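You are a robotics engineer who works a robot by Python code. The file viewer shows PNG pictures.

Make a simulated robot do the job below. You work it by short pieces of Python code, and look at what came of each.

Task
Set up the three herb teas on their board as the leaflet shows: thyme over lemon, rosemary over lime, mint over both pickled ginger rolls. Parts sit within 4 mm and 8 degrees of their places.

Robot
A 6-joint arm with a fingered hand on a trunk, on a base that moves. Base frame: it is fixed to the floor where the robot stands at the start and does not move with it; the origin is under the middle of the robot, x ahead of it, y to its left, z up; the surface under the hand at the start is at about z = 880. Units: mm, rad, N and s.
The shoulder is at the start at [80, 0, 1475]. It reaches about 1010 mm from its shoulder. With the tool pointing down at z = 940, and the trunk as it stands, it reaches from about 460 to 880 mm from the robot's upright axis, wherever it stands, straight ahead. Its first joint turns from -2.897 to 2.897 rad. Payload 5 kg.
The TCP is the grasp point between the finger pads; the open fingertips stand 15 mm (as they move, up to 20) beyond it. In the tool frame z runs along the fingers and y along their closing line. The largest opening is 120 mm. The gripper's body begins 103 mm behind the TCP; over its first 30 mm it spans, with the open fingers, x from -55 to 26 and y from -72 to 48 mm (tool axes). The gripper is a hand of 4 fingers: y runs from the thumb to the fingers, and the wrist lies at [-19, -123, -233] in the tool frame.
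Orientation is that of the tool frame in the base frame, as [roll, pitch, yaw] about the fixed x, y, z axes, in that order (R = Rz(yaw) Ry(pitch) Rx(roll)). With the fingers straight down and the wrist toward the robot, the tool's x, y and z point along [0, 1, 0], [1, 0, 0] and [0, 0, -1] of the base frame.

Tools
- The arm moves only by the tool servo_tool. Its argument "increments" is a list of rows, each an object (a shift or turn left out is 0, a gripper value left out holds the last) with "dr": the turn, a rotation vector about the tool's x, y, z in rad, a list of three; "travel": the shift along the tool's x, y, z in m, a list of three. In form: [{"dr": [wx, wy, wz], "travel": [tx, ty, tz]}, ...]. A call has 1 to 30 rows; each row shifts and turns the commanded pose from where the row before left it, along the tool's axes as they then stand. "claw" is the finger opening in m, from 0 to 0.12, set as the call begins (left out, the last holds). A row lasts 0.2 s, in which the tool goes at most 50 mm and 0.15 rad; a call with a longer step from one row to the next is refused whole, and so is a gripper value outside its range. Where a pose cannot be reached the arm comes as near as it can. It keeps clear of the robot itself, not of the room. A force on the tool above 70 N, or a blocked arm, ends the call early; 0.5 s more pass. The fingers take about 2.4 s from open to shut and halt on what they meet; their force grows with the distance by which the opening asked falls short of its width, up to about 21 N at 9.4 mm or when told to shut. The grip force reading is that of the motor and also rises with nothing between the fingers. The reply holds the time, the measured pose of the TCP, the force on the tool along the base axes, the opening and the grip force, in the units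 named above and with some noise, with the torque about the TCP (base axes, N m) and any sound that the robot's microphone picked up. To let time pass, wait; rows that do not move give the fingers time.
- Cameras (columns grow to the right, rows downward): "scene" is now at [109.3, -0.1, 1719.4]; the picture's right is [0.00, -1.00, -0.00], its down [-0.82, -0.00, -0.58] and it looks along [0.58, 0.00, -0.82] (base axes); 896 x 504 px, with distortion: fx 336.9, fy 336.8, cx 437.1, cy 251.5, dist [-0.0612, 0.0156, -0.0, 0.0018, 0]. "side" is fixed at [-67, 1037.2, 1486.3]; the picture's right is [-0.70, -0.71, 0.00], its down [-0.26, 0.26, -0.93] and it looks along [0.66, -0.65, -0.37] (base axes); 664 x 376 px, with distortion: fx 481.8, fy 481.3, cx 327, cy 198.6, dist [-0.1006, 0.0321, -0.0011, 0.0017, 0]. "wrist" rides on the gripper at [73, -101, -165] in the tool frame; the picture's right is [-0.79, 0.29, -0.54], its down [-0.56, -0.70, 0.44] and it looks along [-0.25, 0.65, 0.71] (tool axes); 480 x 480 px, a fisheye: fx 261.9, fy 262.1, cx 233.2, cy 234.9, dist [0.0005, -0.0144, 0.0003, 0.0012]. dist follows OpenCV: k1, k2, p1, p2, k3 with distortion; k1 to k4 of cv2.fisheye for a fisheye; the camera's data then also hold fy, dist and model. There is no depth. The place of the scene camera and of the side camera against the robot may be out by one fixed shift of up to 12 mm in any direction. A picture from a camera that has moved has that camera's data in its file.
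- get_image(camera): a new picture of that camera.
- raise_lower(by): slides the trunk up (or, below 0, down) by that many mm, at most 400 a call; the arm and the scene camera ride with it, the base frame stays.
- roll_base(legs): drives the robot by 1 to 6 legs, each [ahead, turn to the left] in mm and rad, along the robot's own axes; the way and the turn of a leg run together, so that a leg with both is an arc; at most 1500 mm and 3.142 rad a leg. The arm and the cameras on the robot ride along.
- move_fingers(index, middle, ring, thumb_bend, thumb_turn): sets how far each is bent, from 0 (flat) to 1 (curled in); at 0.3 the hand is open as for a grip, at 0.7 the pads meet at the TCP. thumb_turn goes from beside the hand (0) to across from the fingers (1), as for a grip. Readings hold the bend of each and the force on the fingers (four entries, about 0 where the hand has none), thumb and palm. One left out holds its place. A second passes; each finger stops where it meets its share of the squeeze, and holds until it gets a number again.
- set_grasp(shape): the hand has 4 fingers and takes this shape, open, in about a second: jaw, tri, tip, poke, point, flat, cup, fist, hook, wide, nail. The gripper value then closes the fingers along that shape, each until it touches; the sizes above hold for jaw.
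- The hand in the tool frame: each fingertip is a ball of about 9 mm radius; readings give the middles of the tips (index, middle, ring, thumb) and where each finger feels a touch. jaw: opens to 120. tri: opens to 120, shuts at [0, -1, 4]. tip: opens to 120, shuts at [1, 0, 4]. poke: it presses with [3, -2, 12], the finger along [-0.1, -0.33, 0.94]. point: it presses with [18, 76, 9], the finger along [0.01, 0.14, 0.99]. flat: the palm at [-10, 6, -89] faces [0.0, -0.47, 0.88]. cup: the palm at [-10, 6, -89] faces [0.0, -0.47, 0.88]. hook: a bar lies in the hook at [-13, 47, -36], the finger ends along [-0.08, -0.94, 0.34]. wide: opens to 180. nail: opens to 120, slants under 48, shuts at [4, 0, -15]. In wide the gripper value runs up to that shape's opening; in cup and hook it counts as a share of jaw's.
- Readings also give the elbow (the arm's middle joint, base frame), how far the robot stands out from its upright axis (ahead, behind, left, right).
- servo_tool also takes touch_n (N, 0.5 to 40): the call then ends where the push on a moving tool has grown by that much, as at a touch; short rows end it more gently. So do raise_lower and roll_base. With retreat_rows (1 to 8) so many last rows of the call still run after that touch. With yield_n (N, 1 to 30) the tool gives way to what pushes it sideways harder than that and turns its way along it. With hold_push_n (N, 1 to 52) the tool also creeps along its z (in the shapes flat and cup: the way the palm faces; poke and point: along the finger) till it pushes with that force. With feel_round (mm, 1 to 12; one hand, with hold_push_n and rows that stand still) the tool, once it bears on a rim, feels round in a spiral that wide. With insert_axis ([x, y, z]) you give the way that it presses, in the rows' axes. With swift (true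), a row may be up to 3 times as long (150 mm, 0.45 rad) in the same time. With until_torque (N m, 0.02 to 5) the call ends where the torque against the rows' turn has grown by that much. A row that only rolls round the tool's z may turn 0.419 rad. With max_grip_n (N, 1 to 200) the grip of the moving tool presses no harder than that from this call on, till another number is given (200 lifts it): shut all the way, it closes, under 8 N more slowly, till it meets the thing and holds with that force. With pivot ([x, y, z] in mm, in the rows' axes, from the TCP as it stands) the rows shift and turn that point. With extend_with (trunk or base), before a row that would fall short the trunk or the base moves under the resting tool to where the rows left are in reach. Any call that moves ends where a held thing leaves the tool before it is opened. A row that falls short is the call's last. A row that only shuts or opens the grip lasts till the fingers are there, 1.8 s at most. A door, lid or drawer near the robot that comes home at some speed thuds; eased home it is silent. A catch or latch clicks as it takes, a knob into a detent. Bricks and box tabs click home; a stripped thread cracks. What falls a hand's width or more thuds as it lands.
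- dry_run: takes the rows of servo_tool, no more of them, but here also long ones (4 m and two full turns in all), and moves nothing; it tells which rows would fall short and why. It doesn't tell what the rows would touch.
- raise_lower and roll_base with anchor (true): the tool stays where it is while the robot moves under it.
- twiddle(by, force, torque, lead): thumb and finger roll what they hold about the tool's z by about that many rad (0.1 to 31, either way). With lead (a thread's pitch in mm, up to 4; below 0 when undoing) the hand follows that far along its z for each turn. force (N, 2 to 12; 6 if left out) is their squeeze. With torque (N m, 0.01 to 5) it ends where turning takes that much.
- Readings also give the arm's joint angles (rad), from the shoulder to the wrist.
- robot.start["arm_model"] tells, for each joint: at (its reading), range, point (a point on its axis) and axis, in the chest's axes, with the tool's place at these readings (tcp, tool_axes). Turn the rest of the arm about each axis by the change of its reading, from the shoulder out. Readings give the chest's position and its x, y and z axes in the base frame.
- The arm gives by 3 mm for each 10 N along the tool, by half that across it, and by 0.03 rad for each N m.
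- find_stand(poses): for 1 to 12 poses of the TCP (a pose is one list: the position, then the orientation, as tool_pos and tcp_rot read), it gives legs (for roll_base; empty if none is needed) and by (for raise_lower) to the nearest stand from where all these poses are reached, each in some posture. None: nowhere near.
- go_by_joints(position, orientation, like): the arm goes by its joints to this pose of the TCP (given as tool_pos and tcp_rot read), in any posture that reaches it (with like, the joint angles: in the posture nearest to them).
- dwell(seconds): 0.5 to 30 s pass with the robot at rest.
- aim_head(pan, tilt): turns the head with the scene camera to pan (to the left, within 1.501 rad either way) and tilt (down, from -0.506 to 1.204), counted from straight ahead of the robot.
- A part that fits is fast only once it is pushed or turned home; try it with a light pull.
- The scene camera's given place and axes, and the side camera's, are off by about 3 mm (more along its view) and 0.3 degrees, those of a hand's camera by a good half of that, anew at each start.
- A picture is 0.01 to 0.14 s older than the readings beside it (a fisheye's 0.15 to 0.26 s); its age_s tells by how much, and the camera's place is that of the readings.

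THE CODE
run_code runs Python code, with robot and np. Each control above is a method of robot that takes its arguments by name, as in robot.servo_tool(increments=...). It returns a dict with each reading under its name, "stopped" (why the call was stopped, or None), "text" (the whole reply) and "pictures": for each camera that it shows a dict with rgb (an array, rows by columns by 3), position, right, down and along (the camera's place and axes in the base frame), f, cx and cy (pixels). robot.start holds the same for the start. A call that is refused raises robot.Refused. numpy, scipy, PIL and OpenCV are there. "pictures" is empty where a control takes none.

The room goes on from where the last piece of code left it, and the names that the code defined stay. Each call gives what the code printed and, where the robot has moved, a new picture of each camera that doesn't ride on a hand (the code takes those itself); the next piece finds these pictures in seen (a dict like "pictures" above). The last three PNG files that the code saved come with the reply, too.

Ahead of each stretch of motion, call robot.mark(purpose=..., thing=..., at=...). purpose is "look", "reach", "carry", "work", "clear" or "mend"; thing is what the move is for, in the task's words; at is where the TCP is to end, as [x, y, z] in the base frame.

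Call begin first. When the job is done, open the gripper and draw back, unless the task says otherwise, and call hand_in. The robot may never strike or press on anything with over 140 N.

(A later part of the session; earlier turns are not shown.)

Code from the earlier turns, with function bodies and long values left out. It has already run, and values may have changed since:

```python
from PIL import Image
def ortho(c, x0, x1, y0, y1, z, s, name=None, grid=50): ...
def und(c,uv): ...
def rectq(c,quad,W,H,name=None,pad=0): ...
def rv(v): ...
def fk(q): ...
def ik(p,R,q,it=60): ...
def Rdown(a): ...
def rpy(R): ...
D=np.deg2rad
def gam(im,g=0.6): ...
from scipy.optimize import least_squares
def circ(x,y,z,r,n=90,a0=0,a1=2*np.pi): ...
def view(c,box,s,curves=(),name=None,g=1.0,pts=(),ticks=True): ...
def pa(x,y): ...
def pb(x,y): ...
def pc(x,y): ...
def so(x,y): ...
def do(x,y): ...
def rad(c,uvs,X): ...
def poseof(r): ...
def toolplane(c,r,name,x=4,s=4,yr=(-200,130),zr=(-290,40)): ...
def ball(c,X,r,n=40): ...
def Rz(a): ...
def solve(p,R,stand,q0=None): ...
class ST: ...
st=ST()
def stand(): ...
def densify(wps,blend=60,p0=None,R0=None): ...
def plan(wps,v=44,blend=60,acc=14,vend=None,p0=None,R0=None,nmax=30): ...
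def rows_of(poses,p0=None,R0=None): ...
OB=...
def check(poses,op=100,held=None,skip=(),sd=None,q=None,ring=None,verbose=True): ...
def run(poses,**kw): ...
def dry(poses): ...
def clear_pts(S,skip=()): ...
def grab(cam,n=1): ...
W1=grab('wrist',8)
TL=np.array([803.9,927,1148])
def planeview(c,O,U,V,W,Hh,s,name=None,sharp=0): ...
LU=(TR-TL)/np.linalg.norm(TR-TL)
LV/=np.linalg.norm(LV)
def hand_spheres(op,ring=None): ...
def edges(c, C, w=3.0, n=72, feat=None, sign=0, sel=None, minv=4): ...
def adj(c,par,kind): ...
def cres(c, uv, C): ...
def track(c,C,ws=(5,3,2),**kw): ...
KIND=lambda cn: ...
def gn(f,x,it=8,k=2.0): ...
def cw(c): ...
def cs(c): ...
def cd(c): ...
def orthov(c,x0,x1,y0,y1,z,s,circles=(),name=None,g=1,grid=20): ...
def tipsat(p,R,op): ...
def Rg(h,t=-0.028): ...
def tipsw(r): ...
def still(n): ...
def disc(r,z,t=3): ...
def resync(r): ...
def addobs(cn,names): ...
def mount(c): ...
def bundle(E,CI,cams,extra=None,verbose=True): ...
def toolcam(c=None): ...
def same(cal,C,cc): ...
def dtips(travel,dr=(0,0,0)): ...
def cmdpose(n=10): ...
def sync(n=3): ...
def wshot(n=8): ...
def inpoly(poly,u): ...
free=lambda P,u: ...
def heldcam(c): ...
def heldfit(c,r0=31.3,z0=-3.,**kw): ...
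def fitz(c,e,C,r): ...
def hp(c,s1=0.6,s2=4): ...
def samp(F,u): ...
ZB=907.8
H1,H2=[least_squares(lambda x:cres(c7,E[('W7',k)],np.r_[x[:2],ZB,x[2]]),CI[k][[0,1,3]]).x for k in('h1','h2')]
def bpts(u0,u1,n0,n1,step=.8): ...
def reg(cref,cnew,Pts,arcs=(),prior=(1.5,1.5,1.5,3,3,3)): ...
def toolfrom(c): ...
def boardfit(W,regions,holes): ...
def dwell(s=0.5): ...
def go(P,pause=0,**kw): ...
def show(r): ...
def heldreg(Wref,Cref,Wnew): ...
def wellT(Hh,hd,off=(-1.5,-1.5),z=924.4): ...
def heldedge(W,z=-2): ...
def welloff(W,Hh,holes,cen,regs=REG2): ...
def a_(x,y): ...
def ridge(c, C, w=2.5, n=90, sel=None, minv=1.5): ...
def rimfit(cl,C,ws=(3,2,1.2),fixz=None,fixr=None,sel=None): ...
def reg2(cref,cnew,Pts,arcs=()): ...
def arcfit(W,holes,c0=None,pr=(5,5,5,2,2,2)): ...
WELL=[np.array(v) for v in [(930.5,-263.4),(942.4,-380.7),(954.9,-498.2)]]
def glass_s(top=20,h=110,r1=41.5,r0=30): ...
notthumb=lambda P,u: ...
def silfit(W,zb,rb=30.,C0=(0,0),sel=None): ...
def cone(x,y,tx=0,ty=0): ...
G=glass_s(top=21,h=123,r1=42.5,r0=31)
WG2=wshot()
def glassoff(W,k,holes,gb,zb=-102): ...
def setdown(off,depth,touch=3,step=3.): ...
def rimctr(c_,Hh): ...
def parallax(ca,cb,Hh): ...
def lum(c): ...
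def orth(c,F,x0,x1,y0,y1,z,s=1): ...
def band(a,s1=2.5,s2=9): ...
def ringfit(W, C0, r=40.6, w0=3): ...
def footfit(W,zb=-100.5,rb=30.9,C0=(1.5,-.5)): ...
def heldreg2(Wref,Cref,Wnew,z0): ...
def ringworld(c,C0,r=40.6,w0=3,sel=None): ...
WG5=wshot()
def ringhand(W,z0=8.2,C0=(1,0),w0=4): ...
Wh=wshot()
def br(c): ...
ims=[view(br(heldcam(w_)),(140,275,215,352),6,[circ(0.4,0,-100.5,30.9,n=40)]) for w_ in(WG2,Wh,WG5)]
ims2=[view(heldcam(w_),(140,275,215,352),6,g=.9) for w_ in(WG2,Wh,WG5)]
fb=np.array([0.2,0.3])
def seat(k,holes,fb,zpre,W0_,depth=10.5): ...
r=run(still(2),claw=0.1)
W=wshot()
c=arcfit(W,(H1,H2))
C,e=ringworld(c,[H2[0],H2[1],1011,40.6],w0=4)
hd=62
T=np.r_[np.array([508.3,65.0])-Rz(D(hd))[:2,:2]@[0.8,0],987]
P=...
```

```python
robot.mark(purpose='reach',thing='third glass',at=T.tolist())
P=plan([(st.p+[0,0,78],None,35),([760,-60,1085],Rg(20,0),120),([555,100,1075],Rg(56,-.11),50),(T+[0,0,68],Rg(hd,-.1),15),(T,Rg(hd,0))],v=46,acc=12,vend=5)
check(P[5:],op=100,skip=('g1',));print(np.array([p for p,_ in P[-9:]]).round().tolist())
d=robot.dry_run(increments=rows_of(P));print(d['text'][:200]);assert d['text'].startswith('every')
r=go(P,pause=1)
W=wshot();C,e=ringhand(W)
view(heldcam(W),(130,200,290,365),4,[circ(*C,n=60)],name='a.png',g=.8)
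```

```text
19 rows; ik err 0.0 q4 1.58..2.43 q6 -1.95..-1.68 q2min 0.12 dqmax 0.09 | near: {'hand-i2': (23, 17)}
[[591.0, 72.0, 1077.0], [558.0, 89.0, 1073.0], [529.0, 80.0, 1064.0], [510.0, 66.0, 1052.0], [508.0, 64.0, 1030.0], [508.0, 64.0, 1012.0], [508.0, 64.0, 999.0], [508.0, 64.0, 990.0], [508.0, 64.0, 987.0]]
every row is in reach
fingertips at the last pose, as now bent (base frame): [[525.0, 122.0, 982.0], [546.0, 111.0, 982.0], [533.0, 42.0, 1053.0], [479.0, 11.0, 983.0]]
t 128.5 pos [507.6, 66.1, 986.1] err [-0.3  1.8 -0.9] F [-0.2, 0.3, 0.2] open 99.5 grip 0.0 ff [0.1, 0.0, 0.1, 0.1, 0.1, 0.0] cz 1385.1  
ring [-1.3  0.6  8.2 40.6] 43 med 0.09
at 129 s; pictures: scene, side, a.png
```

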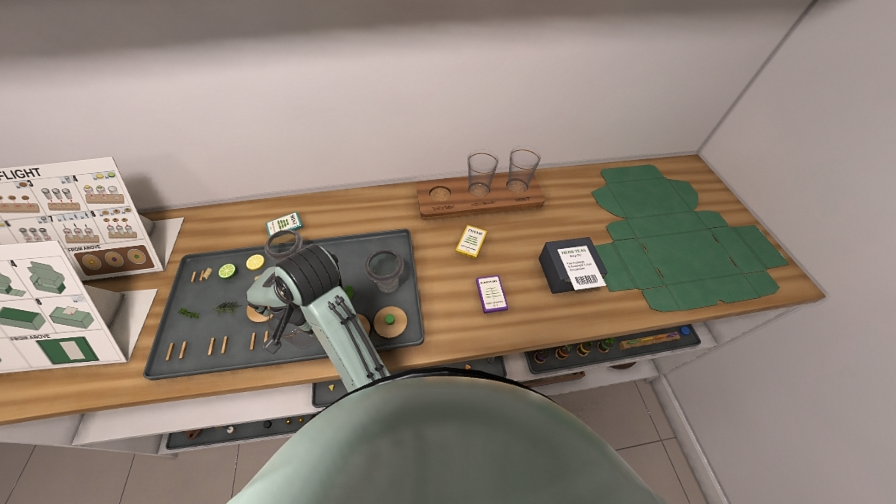

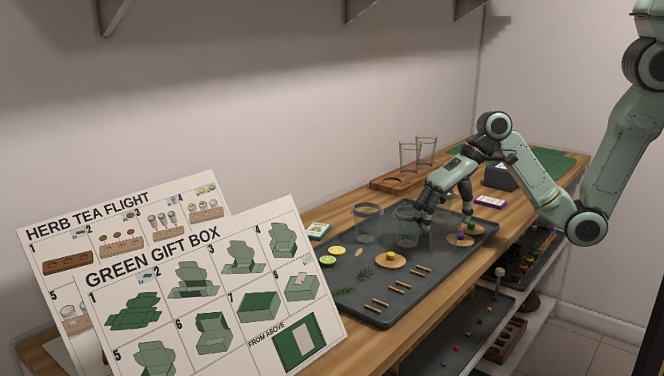

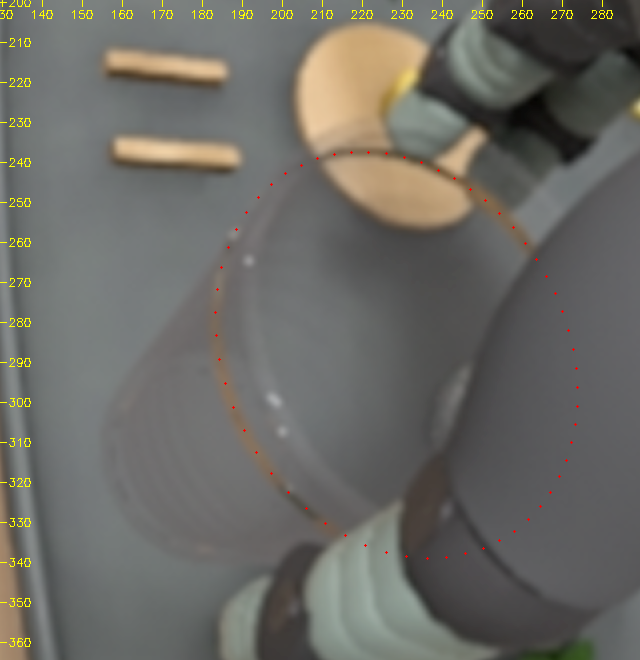

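```python
d=Rz(D(hd))@np.array([C[0]-0.4,C[1],0])
r=run([(st.p+d,st.R)]*4,claw=0.06,max_grip_n=8)
if r['gripper_force']<6: r=run(still(2))
assert 68<r['opening']<80
hd=0;T=np.r_[WELL[0]-np.array([0.2,0.3])+[-0.3,0.2],1011.5]
robot.mark(purpose='carry',thing='third glass to the thyme well',at=(T-[0,0,11]).tolist())
P=plan([(st.p+[-2,6,48],Rg(62,-.02),30),([545,150,1108],Rg(52,-.1),45),([690,60,1120],Rg(28,-.04),100),([890,-225,1095],Rg(2,0),70),(T+[-2,4,40],Rg(hd,0),25),(T,Rg(hd,0))],v=42,acc=9,vend=7)
check(P,op=78,held=G,skip=('g1',));d=robot.dry_run(increments=rows_of(P));print(d['text'][:200])
```

```text
t 129.8 pos [506.1, 63.9, 986.7] err [-0.5  0.8 -0.3] F [-0.1, -0.5, 0.3] open 73.9 grip 7.9 ff [3.0, 2.2, 0.0, 0.0, 5.9, 0.0] cz 1385.1  {'mean force': [0.22, 0.42, 0.1], 'touch': [[9.9, 39.3, 3.6], [-8.7, 39.2, 4.3], None, [-0.6, -39.1, 2.3]]}
23 rows; ik err 0.0 q4 1.28..2.37 q6 -1.98..-1.41 q2min 0.13 dqmax 0.11 | near: {'hand-i2': (26, 0), 'hand-G2': (28, 22), 'hand-wall': (18, 22), 'held-i1': (33, 8), 'held-i2': (18, 3), 'held-G2': (32, 22), 'held-top': (14, 0)}
every row is in reach
fingertips at the last pose, as now bent (base frame): [[976.0, -252.0, 1007.0], [976.0, -275.0, 1008.0], [922.0, -297.0, 1081.0], [883.0, -263.0, 1008.0]]
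at 130 s; pictures: scene, side
```

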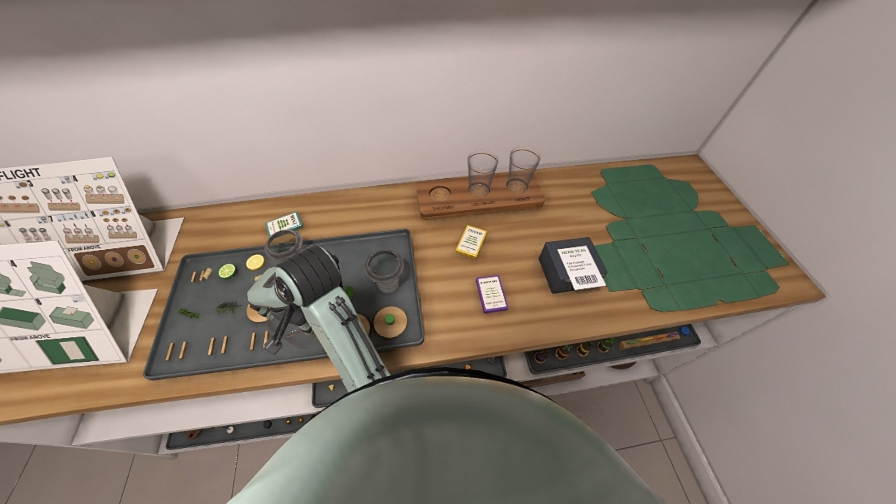

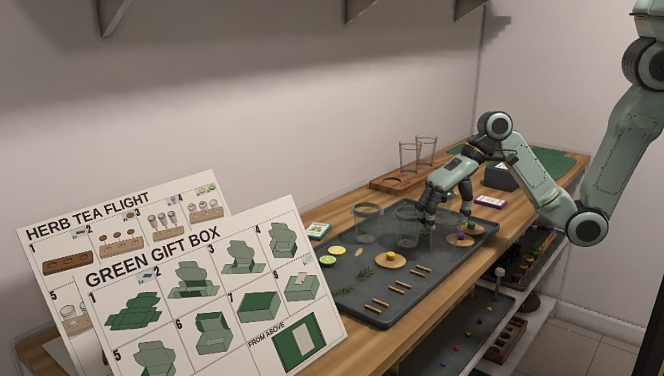

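```python
r=go(P,pause=2);OB.pop('g1')
REGT=np.vstack([bpts(-35,35,-68,-44),bpts(80,160,-66,-46)])
def glassoff1(W,fb):
    c=boardfit(W,REGT,(H1,));p_,R_=toolfrom(c);b=p_+R_@Rdown(0).T@np.r_[fb,-100.5]
    print('tcp',p_,'cmd',st.p,'read',st.r['tool_pos'],'offset',b[:2]-H1[:2],'above',round(b[2]-ZB,1));return b[:2]-H1[:2],b,c
Wi=wshot();C,e=ringhand(Wi);off,b,c=glassoff1(Wi,[0.2,0.3])
ims=[view(br(heldcam(w_)),(140,275,215,352),6,[circ(1.7,-.4,-100.5,30.9,n=40)]) for w_ in(Wh,Wi)]+[view(c,(140,275,215,352),6,[circ(H1[0],H1[1],ZB,H1[2],n=40)],g=.9)]
Image.fromarray(np.hstack(ims)).save('a.png')
```

```text
t 134.9 pos [930.0, -265.2, 1012.7] err [ 0.  -1.7  1.2] F [-1.0, 0.3, -3.2] open 73.7 grip 7.8 ff [3.9, 3.6, 0.0, 0.1, 7.3, 0.0] cz 1385.1  {'mean force': [-0.02, -0.08, -2.85], 'touch': [[9.5, 37.8, 3.6], [-9.0, 38.6, 4.1], None, [-0.1, -39.5, 3.1]]}
ring [-0.2  0.8  8.2 40.6] 39 med 0.10
reg [-1.9 -0.4 -0.5  0.6  2.6 -0.9] sd [0.5 0.3 0.3 1.3 1.5 1. ] ncc 0.96
reg [-2.8  0.6 -0.7  3.3  6.7  0.2] sd [0.3 0.4 0.3 1.3 1.2 0.7] ncc 0.96
tcp [ 929.8 -262.8 1012.2] cmd [ 930.  -263.5 1011.5] read [930.0, -265.2, 1012.7] offset [ 0. -1.] above 3.9
at 135 s; pictures: scene, side, a.png
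```

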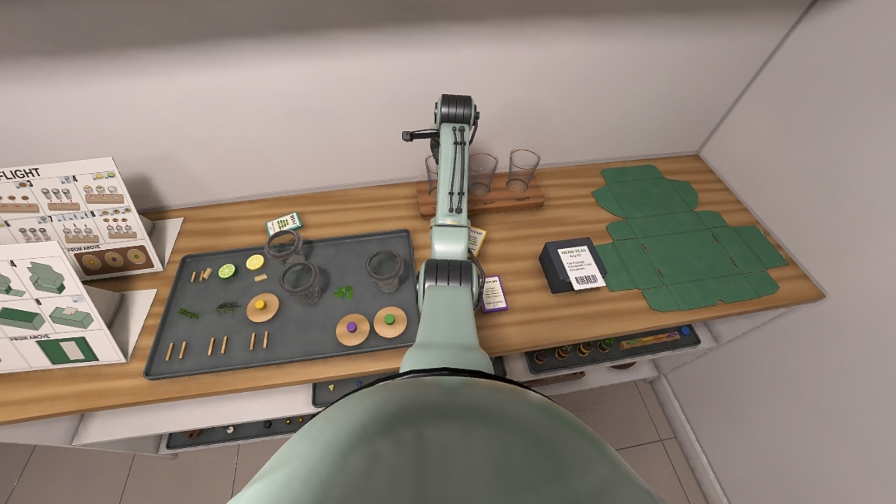

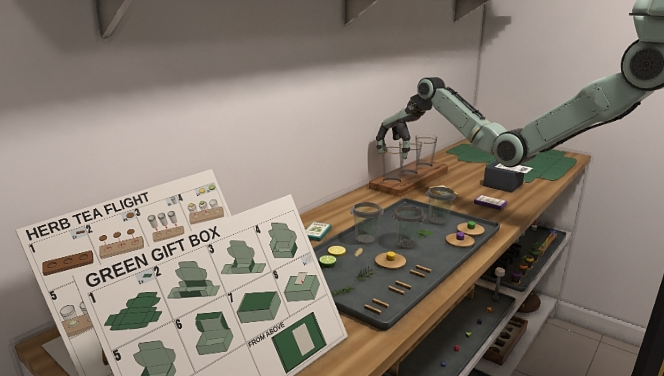

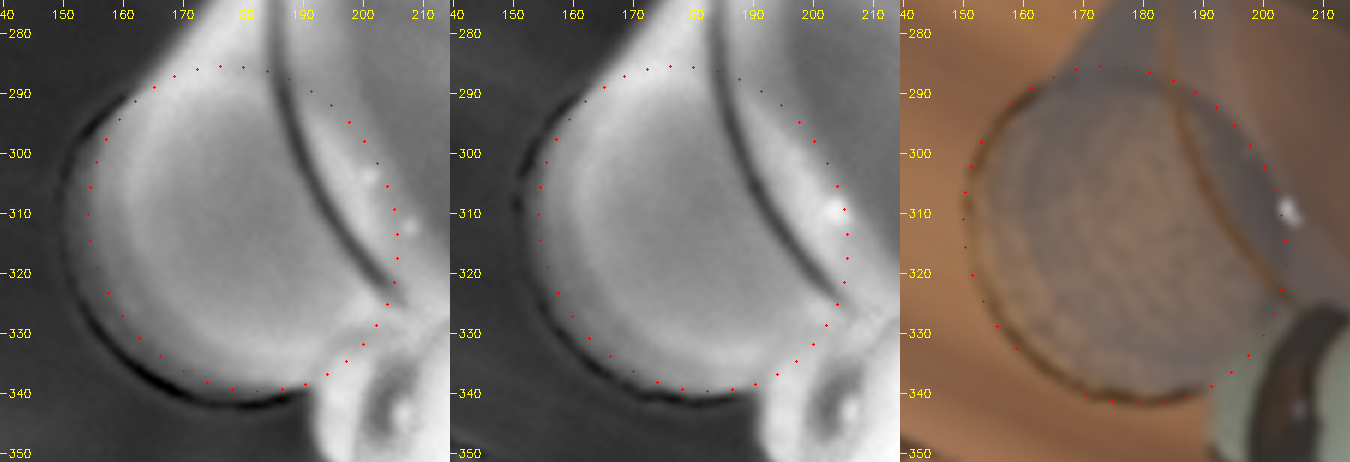

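```python
r=setdown(np.array([-0.2,-0.6]),13.5,touch=4,step=2.2)
r=dwell();show(r)
W=wshot();off,b,c=glassoff1(W,[0,0.6])
if b[2]-ZB<-4.5 and r['mean force'][2]>-2:
    robot.mark(purpose='clear',thing='third glass',at=st.p.tolist())
    r=run(still(2),claw=0.1)
    W=wshot();c=boardfit(W,REGT,(H1,));C,e=ringworld(c,[H1[0],H1[1],1011,40.6],w0=4);print('ring offset',C[:2]-H1[:2],r['opening'])
    OB['G1']=(931,-263,43.5,1025)
```

```text
t 137.3 pos [929.9, -262.8, 1000.5] err [-0.3  0.1  2.5] F [0.0, 0.6, -1.9] open 73.7 grip 8.6 ff [3.8, 3.6, 0.1, 0.0, 7.3, 0.0] cz 1385.1 STOP stopped in row 8: the force on the tool changed by as much as was asked; the commanded pose now lies on the row's line, as far along as the tool got {'touch': [[9.8, 38.6, 3.8], [-9.1, 39.4, 4.6], None, [-0.2, -38.6, 3.2]], 'stopped in row 8': "the force on the tool changed by as much as was asked; the commanded pose now lies on the row's line, as far along as the tool got"}
sync [-0.3 -0.2  0.4] [2.3 1.1 1.4]
t 137.8 pos [930.0, -262.8, 1000.5] err [ 0.4  0.2 -0.4] F [-0.3, -0.5, 0.2] open 73.7 grip 7.6 ff [3.7, 3.6, 0.1, 0.1, 7.3, 0.1] cz 1385.1  {'mean force': [0.07, 0.71, -1.4], 'touch': [[9.8, 37.8, 3.9], [-9.3, 39.0, 4.1], None, [0.5, -39.4, 3.4]]}
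reg [-1.3 -0.1 -0.1 -0.7  1.1 -1.2] sd [0.4 0.4 0.3 1.6 1.4 1. ] ncc 0.97
reg [-2.1  0.3 -0.   0.3  4.4 -1. ] sd [0.3 0.3 0.2 1.1 1.  0.7] ncc 0.97
tcp [ 930.  -261.8 1000.2] cmd [ 929.6 -263.  1000.9] read [930.0, -262.8, 1000.5] offset [-0.4  0.3] above -8.1
t 139.3 pos [930.1, -262.8, 1000.3] err [ 0.5  0.2 -0.6] F [-0.4, -0.5, 1.1] open 100.9 grip 0.0 ff [0.1, 0.0, 0.0, 0.0, 0.0, 0.0] cz 1385.1  {'mean force': [-0.19, 0.14, -0.26]}
reg [-0.4  0.7 -1.4  3.7 -0.1  1.8] sd [0.5 0.4 0.4 1.7 1.6 1. ] ncc 0.76
reg [-2.   1.3 -1.   4.6  5.2  0.8] sd [0.4 0.3 0.3 1.3 1.3 0.7] ncc 0.76
ring [ 927.9 -260.5 1011.    40.6] 39 med 0.03
ring offset [-2.4  1.1] 100.9
at 139 s; pictures: scene, side
```

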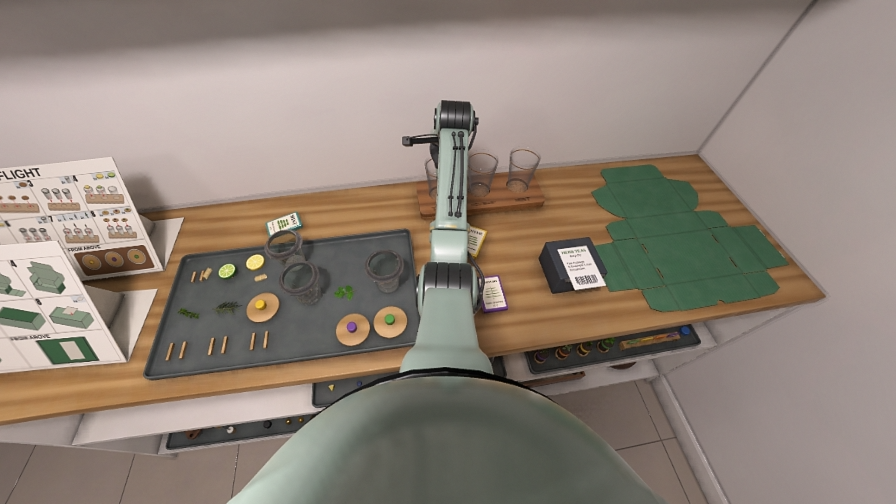

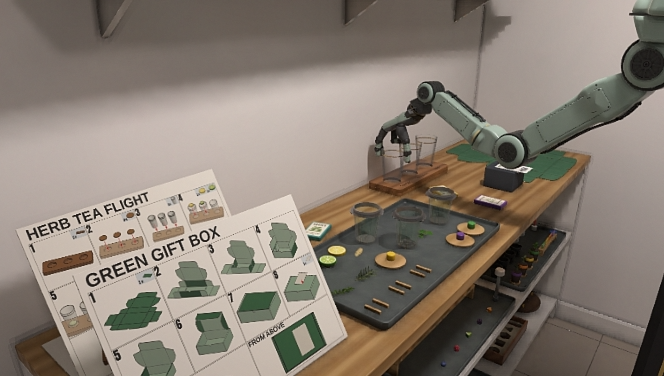

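```python
hd=42;T=np.r_[np.array([684.8,301.8])-Rz(D(hd))[:2,:2]@[-2,-0.3],902.4]
robot.mark(purpose='reach',thing='lime slice',at=T.tolist())
P=plan([(st.p+[0,0,72],None,30),([800,60,1072],Rg(22,0),120),(T+[4,-10,125],Rg(hd,0),70),(T,Rg(hd,0))],v=46,acc=12,vend=7)
check(P[4:],op=70)
# keep the fingers wide until they are above the rim, then close them on the way
r=run(P[:4]+[P[4]]) if False else None
print(np.array([p for p,_ in P[:6]]).round().tolist())
```

```text
18 rows; ik err 0.0 q4 1.21..1.65 q6 -1.69..-1.20 q2min 0.63 dqmax 0.08 | near: {'hand-top': (8, 17)}
[[930.0, -263.0, 1012.0], [930.0, -263.0, 1036.0], [926.0, -254.0, 1068.0], [910.0, -214.0, 1073.0], [893.0, -172.0, 1073.0], [877.0, -131.0, 1073.0]]
at 139 s; pictures: none, as the robot has not moved
```

```python
P=plan([(st.p+[0,0,72],None,30),([800,60,1072],Rg(22,0),120),(T+[6,-14,150],Rg(hd,0),70),(T+[0,0,85],Rg(hd,0))],v=46,acc=12,vend=14)
check(P[3:],op=100)
r=go(P,pause=1)
WL=wshot(12);c=cw(WL)
e,C=track(c,[685,302,900.2,21],feat=[.5,.5,0],sign=1,sel=notthumb);print('lime',C,len(e),WL['tool'][0])
planeview(c,TL,LU,LV,430,310,3.2,'a.png',4)
orthov(c,630,750,260,410,893,7,name='b.png',g=.8,grid=10);
```

```text
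16 rows; ik err 0.0 q4 1.36..1.65 q6 -1.69..-1.41 q2min 0.69 dqmax 0.07 | near: {'hand-wall': (28, 0)}
t 143.5 pos [687.2, 304.7, 985.6] err [ 1.1  1.3 -1.8] F [-0.4, 0.2, -0.3] open 100.9 grip 0.0 ff [0.1, 0.1, 0.0, 0.1, 0.0, 0.0] cz 1385.2  
lime [684.1 302.7 900.2  20.3] 64 [687.7 304.2 985.6]
at 143 s; pictures: scene, side, a.png, b.png
```

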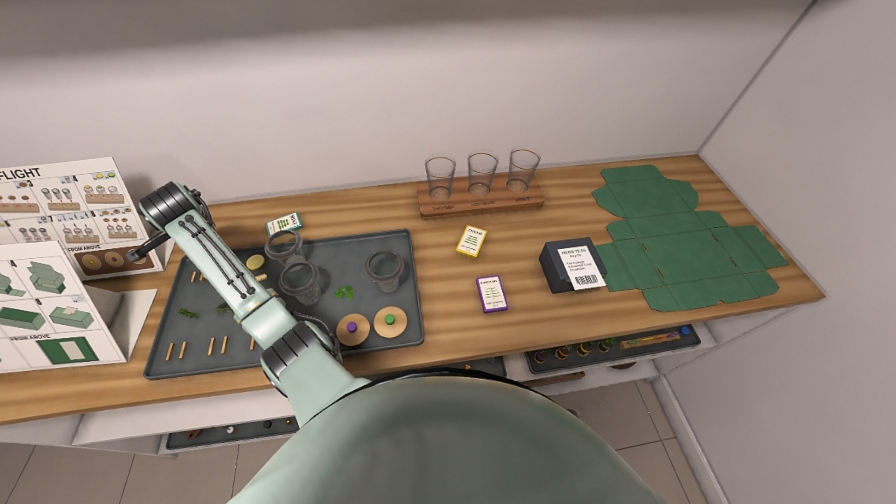

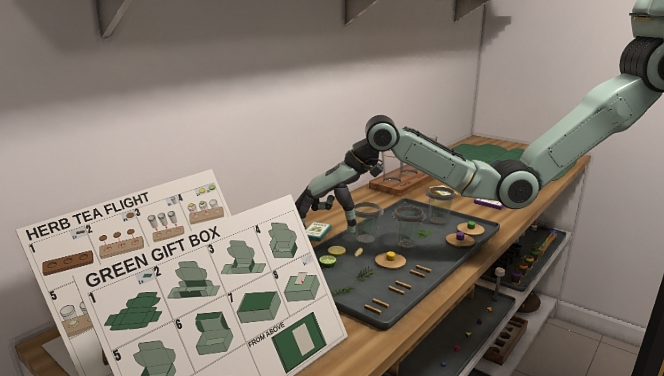

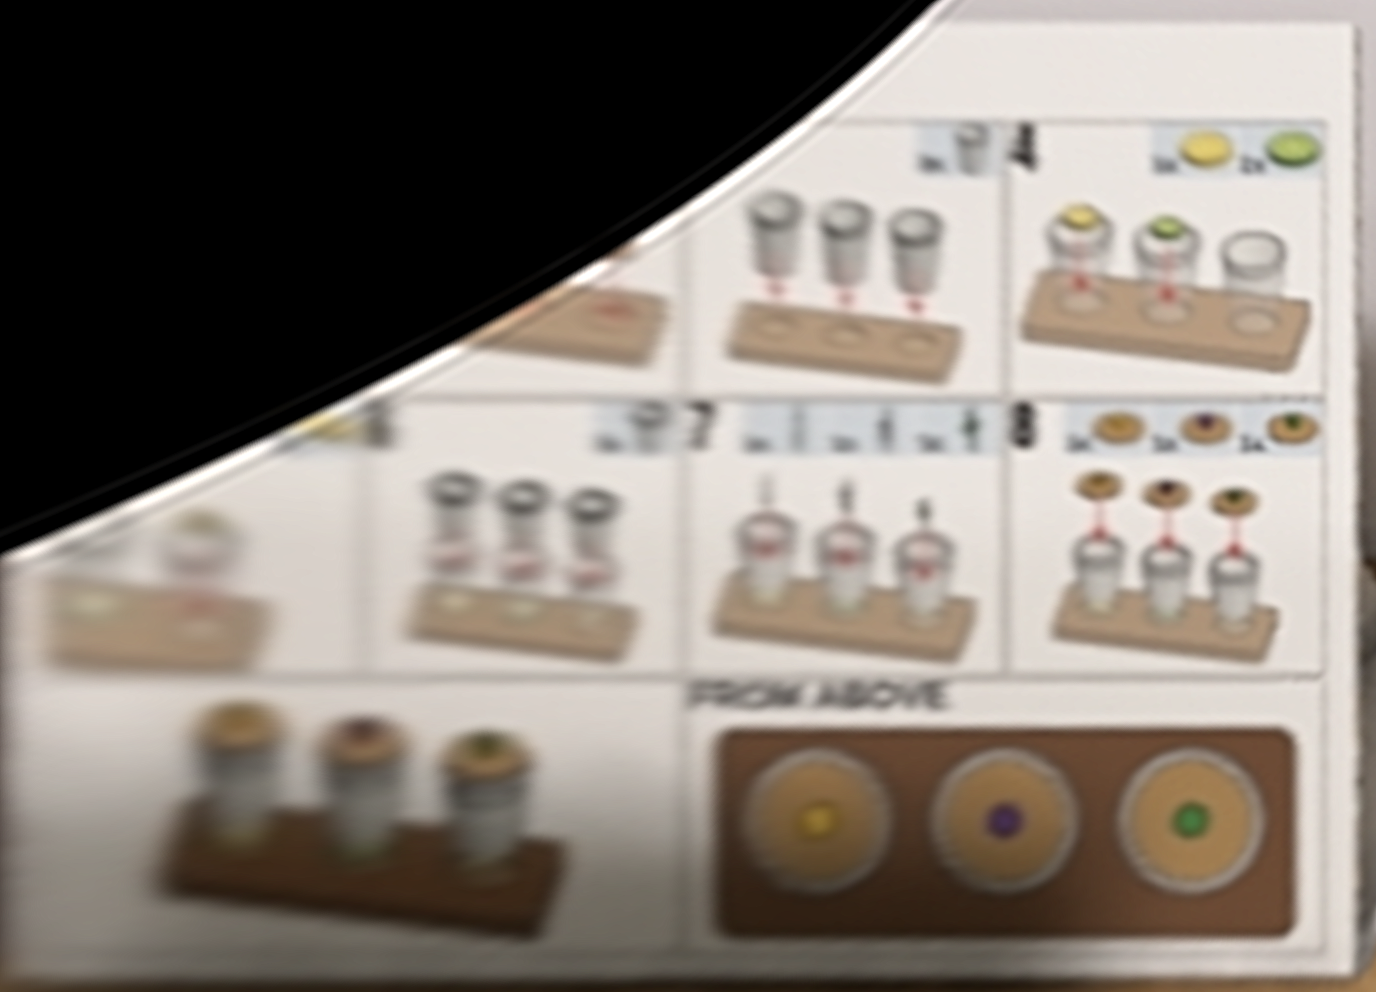

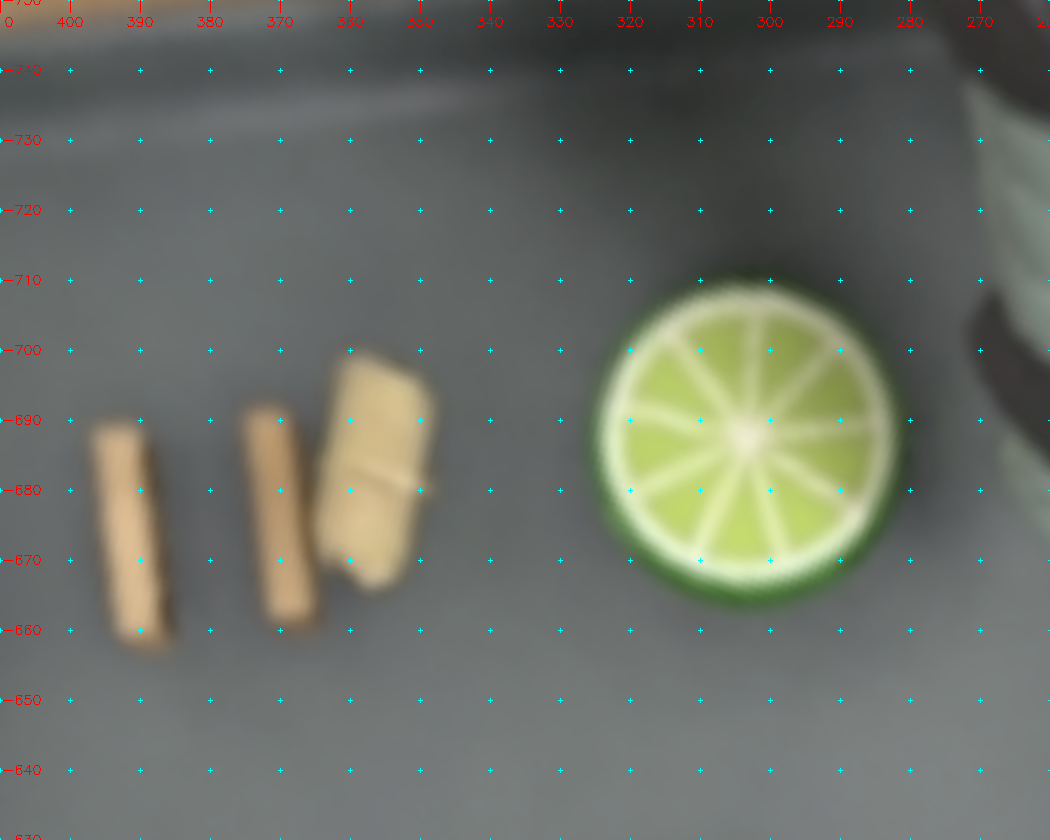

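```python
T=np.r_[st.p[:2]+[-1.8,0],902.4]
P=plan([(T,Rg(hd,0))],v=24,acc=12,vend=6)
r=go(P,pause=1,claw=0.058)
W=wshot();hc=heldcam(W);e,C=track(hc,[-1.5,0,-2,20.5],feat=[.5,.5,0],sign=1,sel=notthumb);print('in hand',C,len(e),r['fingertips'])
assert np.hypot(C[0]+1,C[1])<3.5 and max(r['finger forces'])<2
r=run(still(3),claw=0.03,max_grip_n=4)
Wl=wshot();hc=heldcam(Wl);e,Cl=track(hc,[-1.5,0,-2,20.5],feat=[.5,.5,0],sign=1,sel=notthumb);print('in hand',Cl,len(e),r['fingertips'])
view(hc,(160,220,290,350),5,name='a.png',g=.8,pts=e)
```

```text
t 145.3 pos [684.1, 304.7, 901.4] err [-0.2  1.3 -1. ] F [-0.2, 0.3, 0.6] open 58.1 grip 0.1 ff [0.3, 0.0, 0.0, 0.0, 0.1, 0.0] cz 1385.1  {'touch': [[16.0, 37.8, 15.1], None, None, None]}
in hand [-0.9 -4.1 -2.  20.8] 40 [[10.9, 37.0, 4.9], [-10.3, 37.9, 3.9], [-32.5, -9.2, -65.1], [0.3, -38.6, 2.7]]
Traceback (most recent call last):
  File "code80", line 6, in <module>
    assert np.hypot(C[0]+1,C[1])<3.5 and max(r['finger forces'])<2
           ^^^^^^^^^^^^^^^^^^^^^^^^^^^^^^^^^^^^^^^^^^^^^^^^^^^^^^^
AssertionError
at 145 s; pictures: scene, side
```

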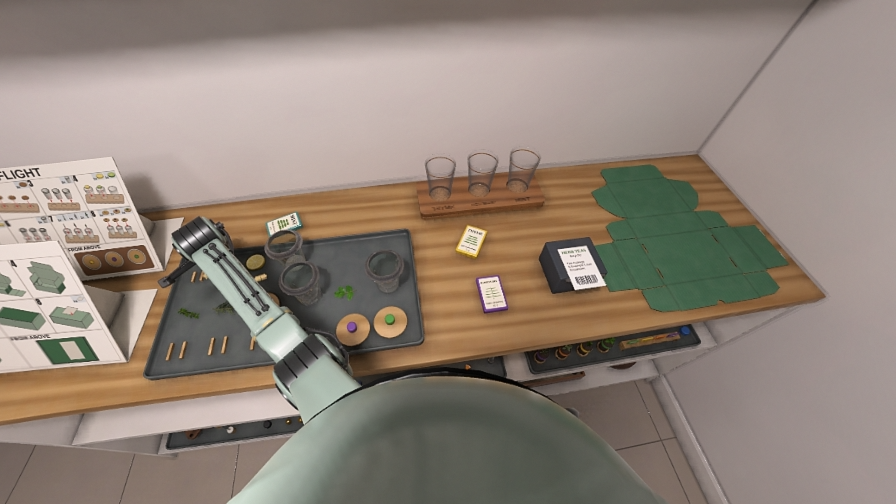

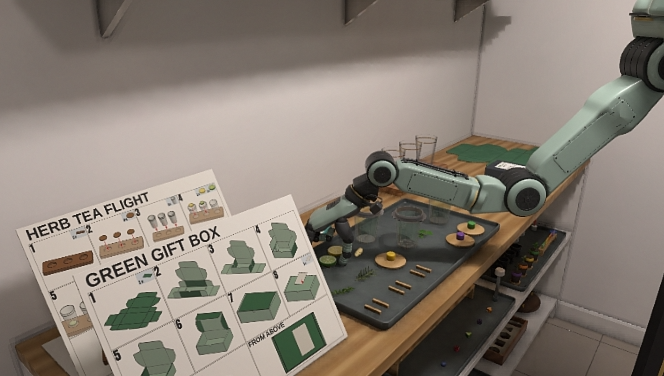

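```python
d=Rz(D(hd))@np.array([0,-3.5,0.6])
r=run([(st.p+d,st.R)]*5,claw=0.03,max_grip_n=4)
if r['gripper_force']<3: r=run(still(2))
r=dwell();show(r)
Wl=wshot();hc=heldcam(Wl);e,Cl=track(hc,[-1.5,0,-2,20.5],feat=[.5,.5,0],sign=1,sel=notthumb);print('in hand',Cl,len(e),r['fingertips'])
view(hc,(160,220,290,350),5,name='a.png',g=.8,pts=e)
```

```text
t 146.8 pos [686.7, 301.6, 900.9] err [ 0.1  0.8 -2.1] F [-0.1, 0.2, 0.5] open 37.3 grip 3.9 ff [2.3, 1.4, 0.0, 0.1, 3.9, 0.0] cz 1385.1  {'mean force': [-0.26, 0.01, -0.01], 'touch': [[7.3, 20.6, 5.2], [-8.5, 20.3, 4.9], None, [0.8, -22.4, 2.9]]}
t 147.3 pos [686.7, 301.6, 900.9] err [ 0.1  0.8 -2.1] F [-0.2, 0.1, -0.2] open 37.9 grip 3.8 ff [2.2, 1.4, 0.0, 0.1, 3.9, 0.0] cz 1385.1  {'mean force': [-0.25, -0.22, -0.15], 'touch': [[8.1, 20.9, 5.1], [-8.1, 20.5, 5.9], None, [1.2, -21.7, 2.2]]}
in hand [ 0.2  0.2 -2.  20.2] 47 [[11.8, 26.0, 5.1], [-11.4, 27.2, 4.9], [-32.4, -7.4, -72.9], [-0.9, -31.2, 3.1]]
at 147 s; pictures: scene, side, a.png
```

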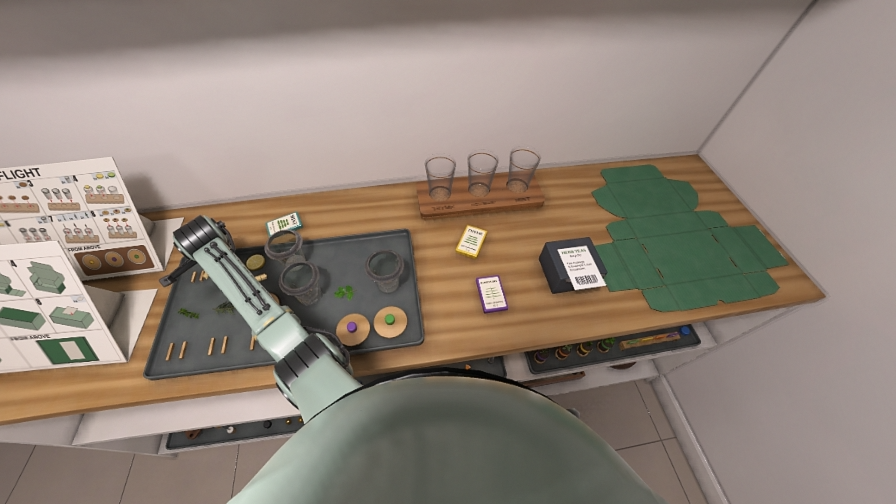

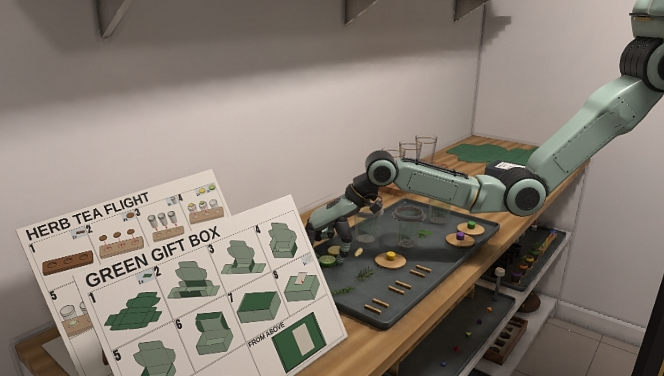

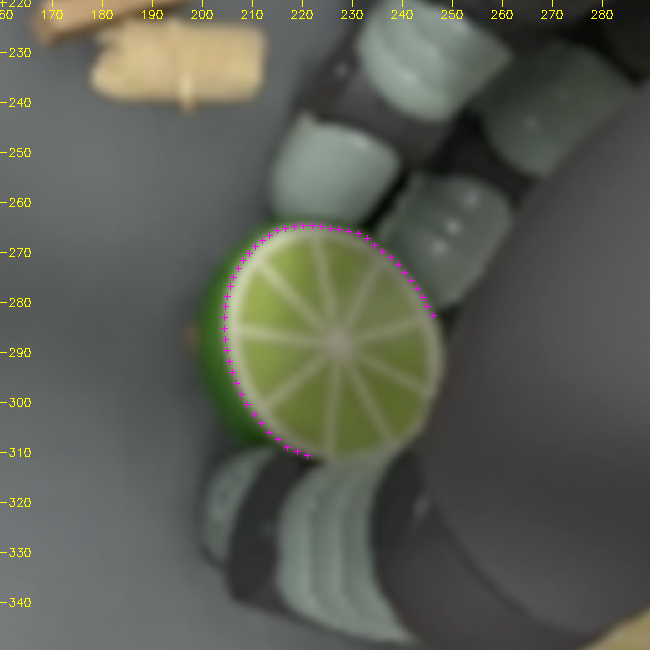

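```python
GC=[np.array(v) for v in [(929.8,-262.8),(942.6,-379.6),(955.5,-498.3)]]
hd=-8;lo=np.array([-0.8,0.6]);T=np.r_[GC[1]-Rz(D(hd))[:2,:2]@lo,1040.5]
robot.mark(purpose='carry',thing='lime slice to the rosemary glass',at=T.tolist())
P=plan([(st.p+[0,0,135],None,70),([800,20,1070],Rg(18,0),120),(T+[-14,18,32],Rg(hd,0),25),(T,Rg(hd,0))],v=44,acc=10,vend=7)
check(P,op=40,held=disc(22,8))
r=go(P,pause=2)
W=wshot();hc=heldcam(W);e,Cl=track(hc,[0,0,-0.7,20.3],feat=[.5,.5,0],sign=1,sel=notthumb);print('lime in hand',Cl,len(e))
zr=1011.2-r['tool_pos'][2]
Cr,e=ringhand(W,z0=zr,C0=(-1,0.5))
view(hc,(130,200,300,370),5,[circ(*Cr,n=60),circ(Cr[0],Cr[1],zr+13,42,n=60),circ(Cr[0],Cr[1],zr-103,28,n=40)],name='a.png',g=.8)
```

```text
25 rows; ik err 0.0 q4 1.16..1.71 q6 -1.72..-1.23 q2min 0.63 dqmax 0.09 | near: {'hand-G2': (2, 24), 'hand-G1': (33, 18), 'hand-wall': (23, 24), 'hand-top': (19, 0), 'held-G2': (4, 24), 'held-top': (22, 0)}
t 152.7 pos [943.8, -380.7, 1041.1] err [ 0.5 -0.4  0.6] F [0.2, -0.5, 0.1] open 38.0 grip 4.6 ff [2.8, 1.4, 0.0, 0.0, 4.1, 0.0] cz 1385.1  {'mean force': [0.07, 0.09, 0.12], 'touch': [[7.9, 20.3, 4.7], [-9.7, 20.8, 4.7], None, [1.0, -21.8, 3.2]]}
lime in hand [-0.3  0.7 -0.7 19.9] 47
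ring [ -0.5   1.1 -29.9  40.6] 34 med 0.07
at 153 s; pictures: scene, side, a.png
```

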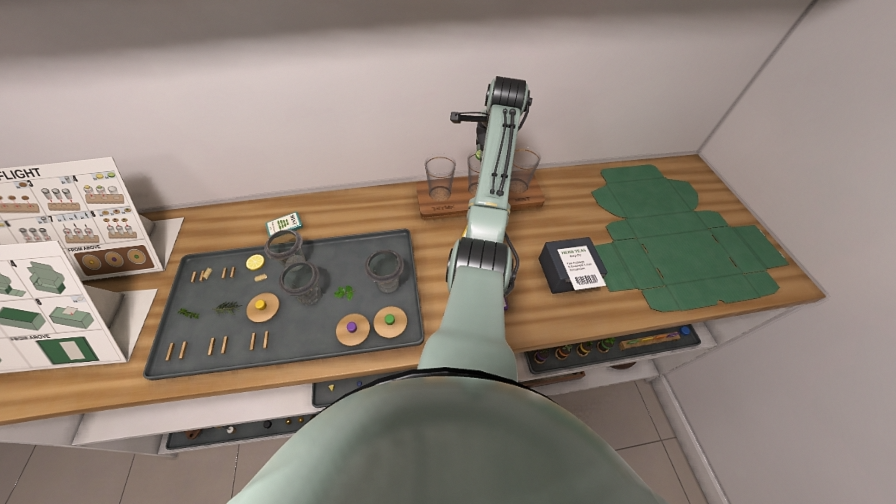

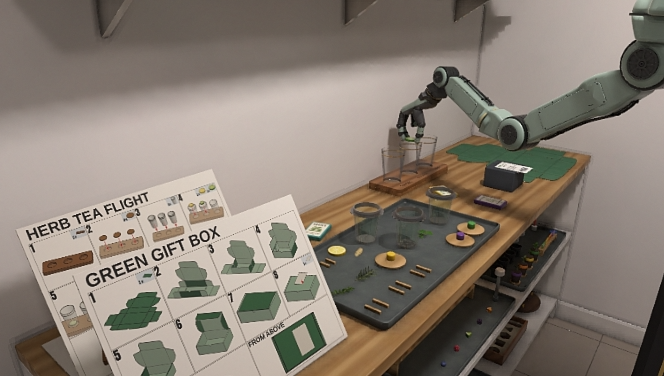

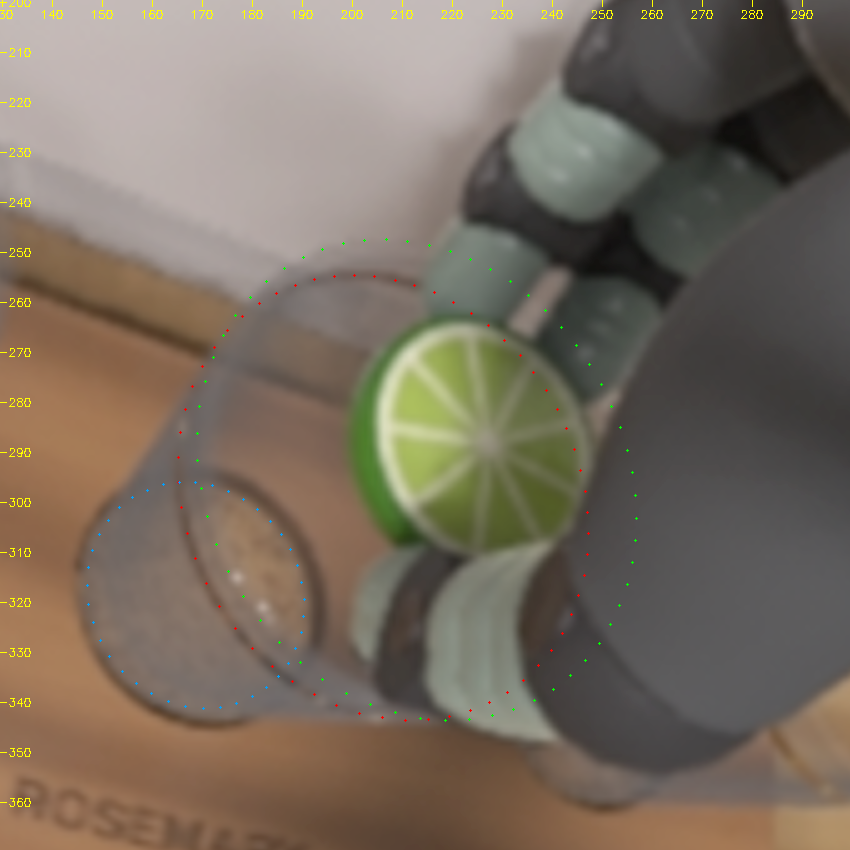

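```python
robot.mark(purpose='clear',thing='lime slice',at=st.p.tolist())
r=run(still(2),claw=0.052);r=dwell();show(r)
W=wshot();hc=heldcam(W)
view(hc,(130,260,230,360),8,name='a.png',g=.8)
```

```text
t 154.3 pos [943.7, -380.4, 1041.2] err [ 0.4 -0.1  0.7] F [0.3, -0.7, 0.1] open 51.3 grip 0.0 ff [0.1, 0.0, 0.0, 0.0, 0.0, 0.0] cz 1385.1  {'mean force': [-0.06, -0.04, -0.02], 'heard': 'thud'}
t 154.8 pos [943.8, -380.4, 1041.2] err [ 0.5 -0.1  0.7] F [0.2, 0.6, -0.5] open 51.3 grip 0.1 ff [0.1, 0.1, 0.0, 0.1, 0.0, 0.0] cz 1385.1  {'mean force': [-0.16, 0.05, -0.46]}
at 155 s; pictures: scene, side, a.png
```

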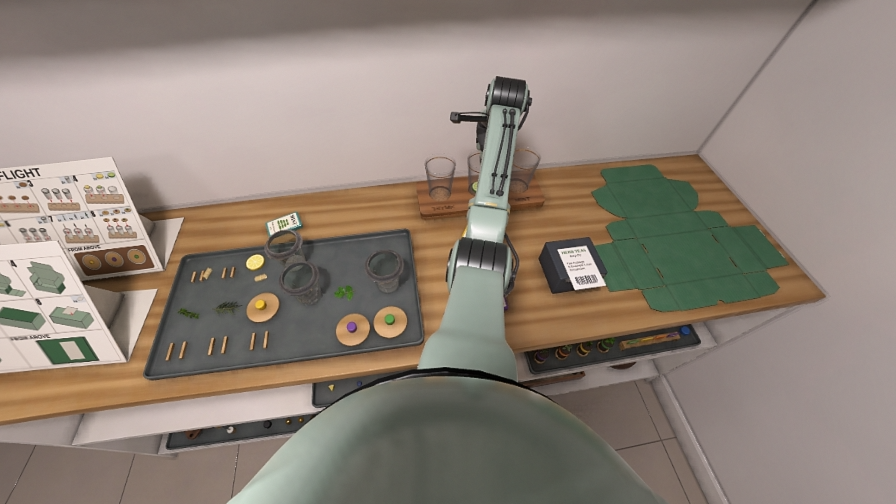

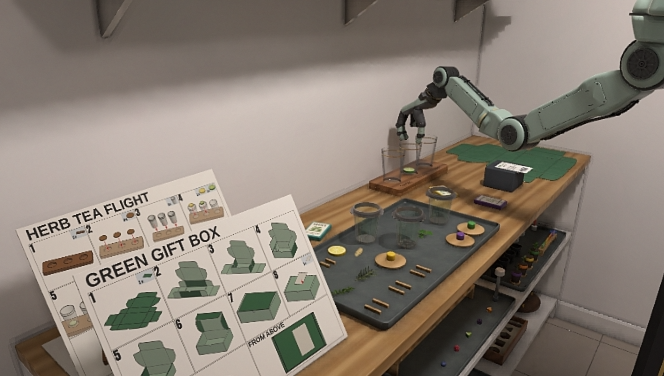

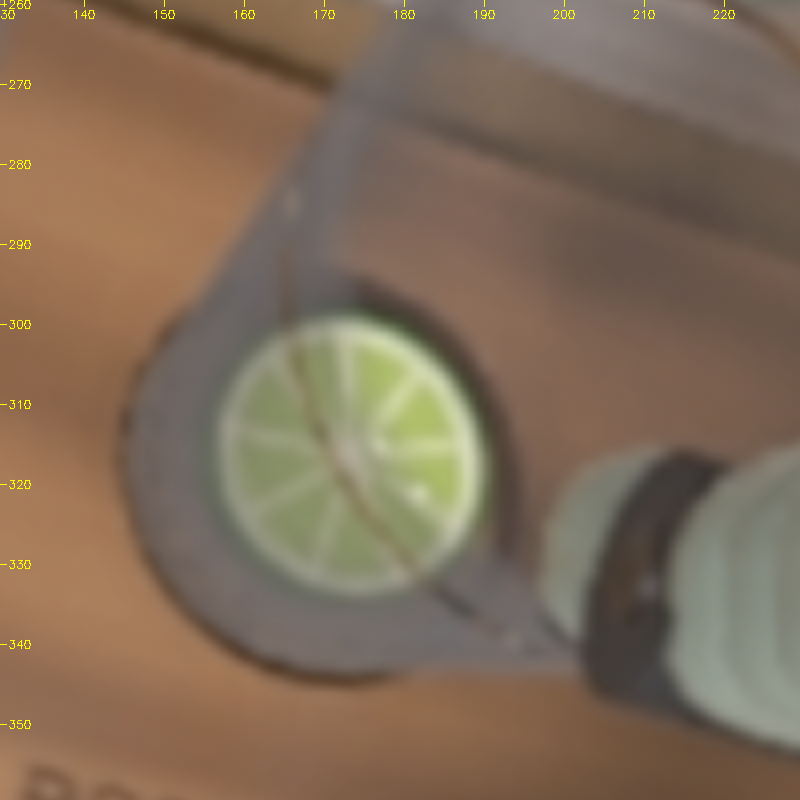

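```python
c=arcfit(W,(H1,H2));D7=grab('side',10)
e,C=track(c,[H2[0],H2[1],918,20.5],feat=[.4,.8,-.6],sign=1,ws=(4,2.5,1.5))
e2,C2=track(cd(D7),[H2[0],H2[1],918,20.8],feat=[.2,1,-.5],sign=1,ws=(3,2,1.2),sel=lambda P,u:True)
print(C-np.r_[H2[:2],0,0],C2-np.r_[H2[:2],0,0])
s=least_squares(lambda x:np.r_[cres(c,e,x),cres(cd(D7),e2,x+[0,0,0,.6])],C,loss='soft_l1',f_scale=.3);print('lime in glass',s.x-np.r_[H2[:2],0,0])
def tipsat(p,R,op):
    h=op/2+9;T=np.array([[11.3,h-1,5.1],[-11.0,h,5],[-.3,-h-.5,2.9]])@R.T+p
    return [(t[0],t[1],9.5) for t in T]
S6=grab('scene',10)
LEM=np.array([715.8,238.6])
for h_ in (75,90,105):
    P=plan([(np.r_[LEM,901],Rg(h_,0))],p0=np.r_[LEM,1000],R0=Rg(h_,0));check(P,op=60,q=solve(np.r_[LEM,1000],Rg(h_,0),stand())[0])
a=orthov(cs(S6),640,780,160,330,890,5,tipsat(np.r_[LEM,900],Rg(100,0),60),g=.8)
b=orthov(cw(W1),640,780,160,330,890,5,tipsat(np.r_[LEM,900],Rg(100,0),60),g=.8)
Image.fromarray(np.hstack([a,b])).save('a.png')
```

```text
arcfit [-2.1 -0.2  0.8 -0.7 -0.2 -2. ] [0.5, 0.43] [-0.18, -0.2] tcp [ 943.9 -379.  1039.1] cmd [ 943.3 -380.3 1040.5] read [943.8, -380.4, 1041.2]
[  1.1  -0.  918.   20.5] [ -2.4   5.8 918.   20.3]
lime in glass [  2.   -0.8 915.4  20.7]
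5 rows; ik err 0.0 q4 1.12..1.28 q6 -1.51..-1.32 q2min 0.68 dqmax 0.07 | near: {'hand-i1': (16, 4), 'hand-top': (7, 4)}
5 rows; ik err 0.0 q4 0.95..1.13 q6 -1.57..-1.38 q2min 0.77 dqmax 0.07 | near: {'hand-i1': (15, 4), 'hand-top': (7, 4)}
5 rows; ik err 0.0 q4 0.69..0.92 q6 -1.62..-1.43 q2min 0.90 dqmax 0.08 | near: {'hand-i1': (17, 4), 'hand-top': (7, 4)}
at 155 s; pictures: a.png
```

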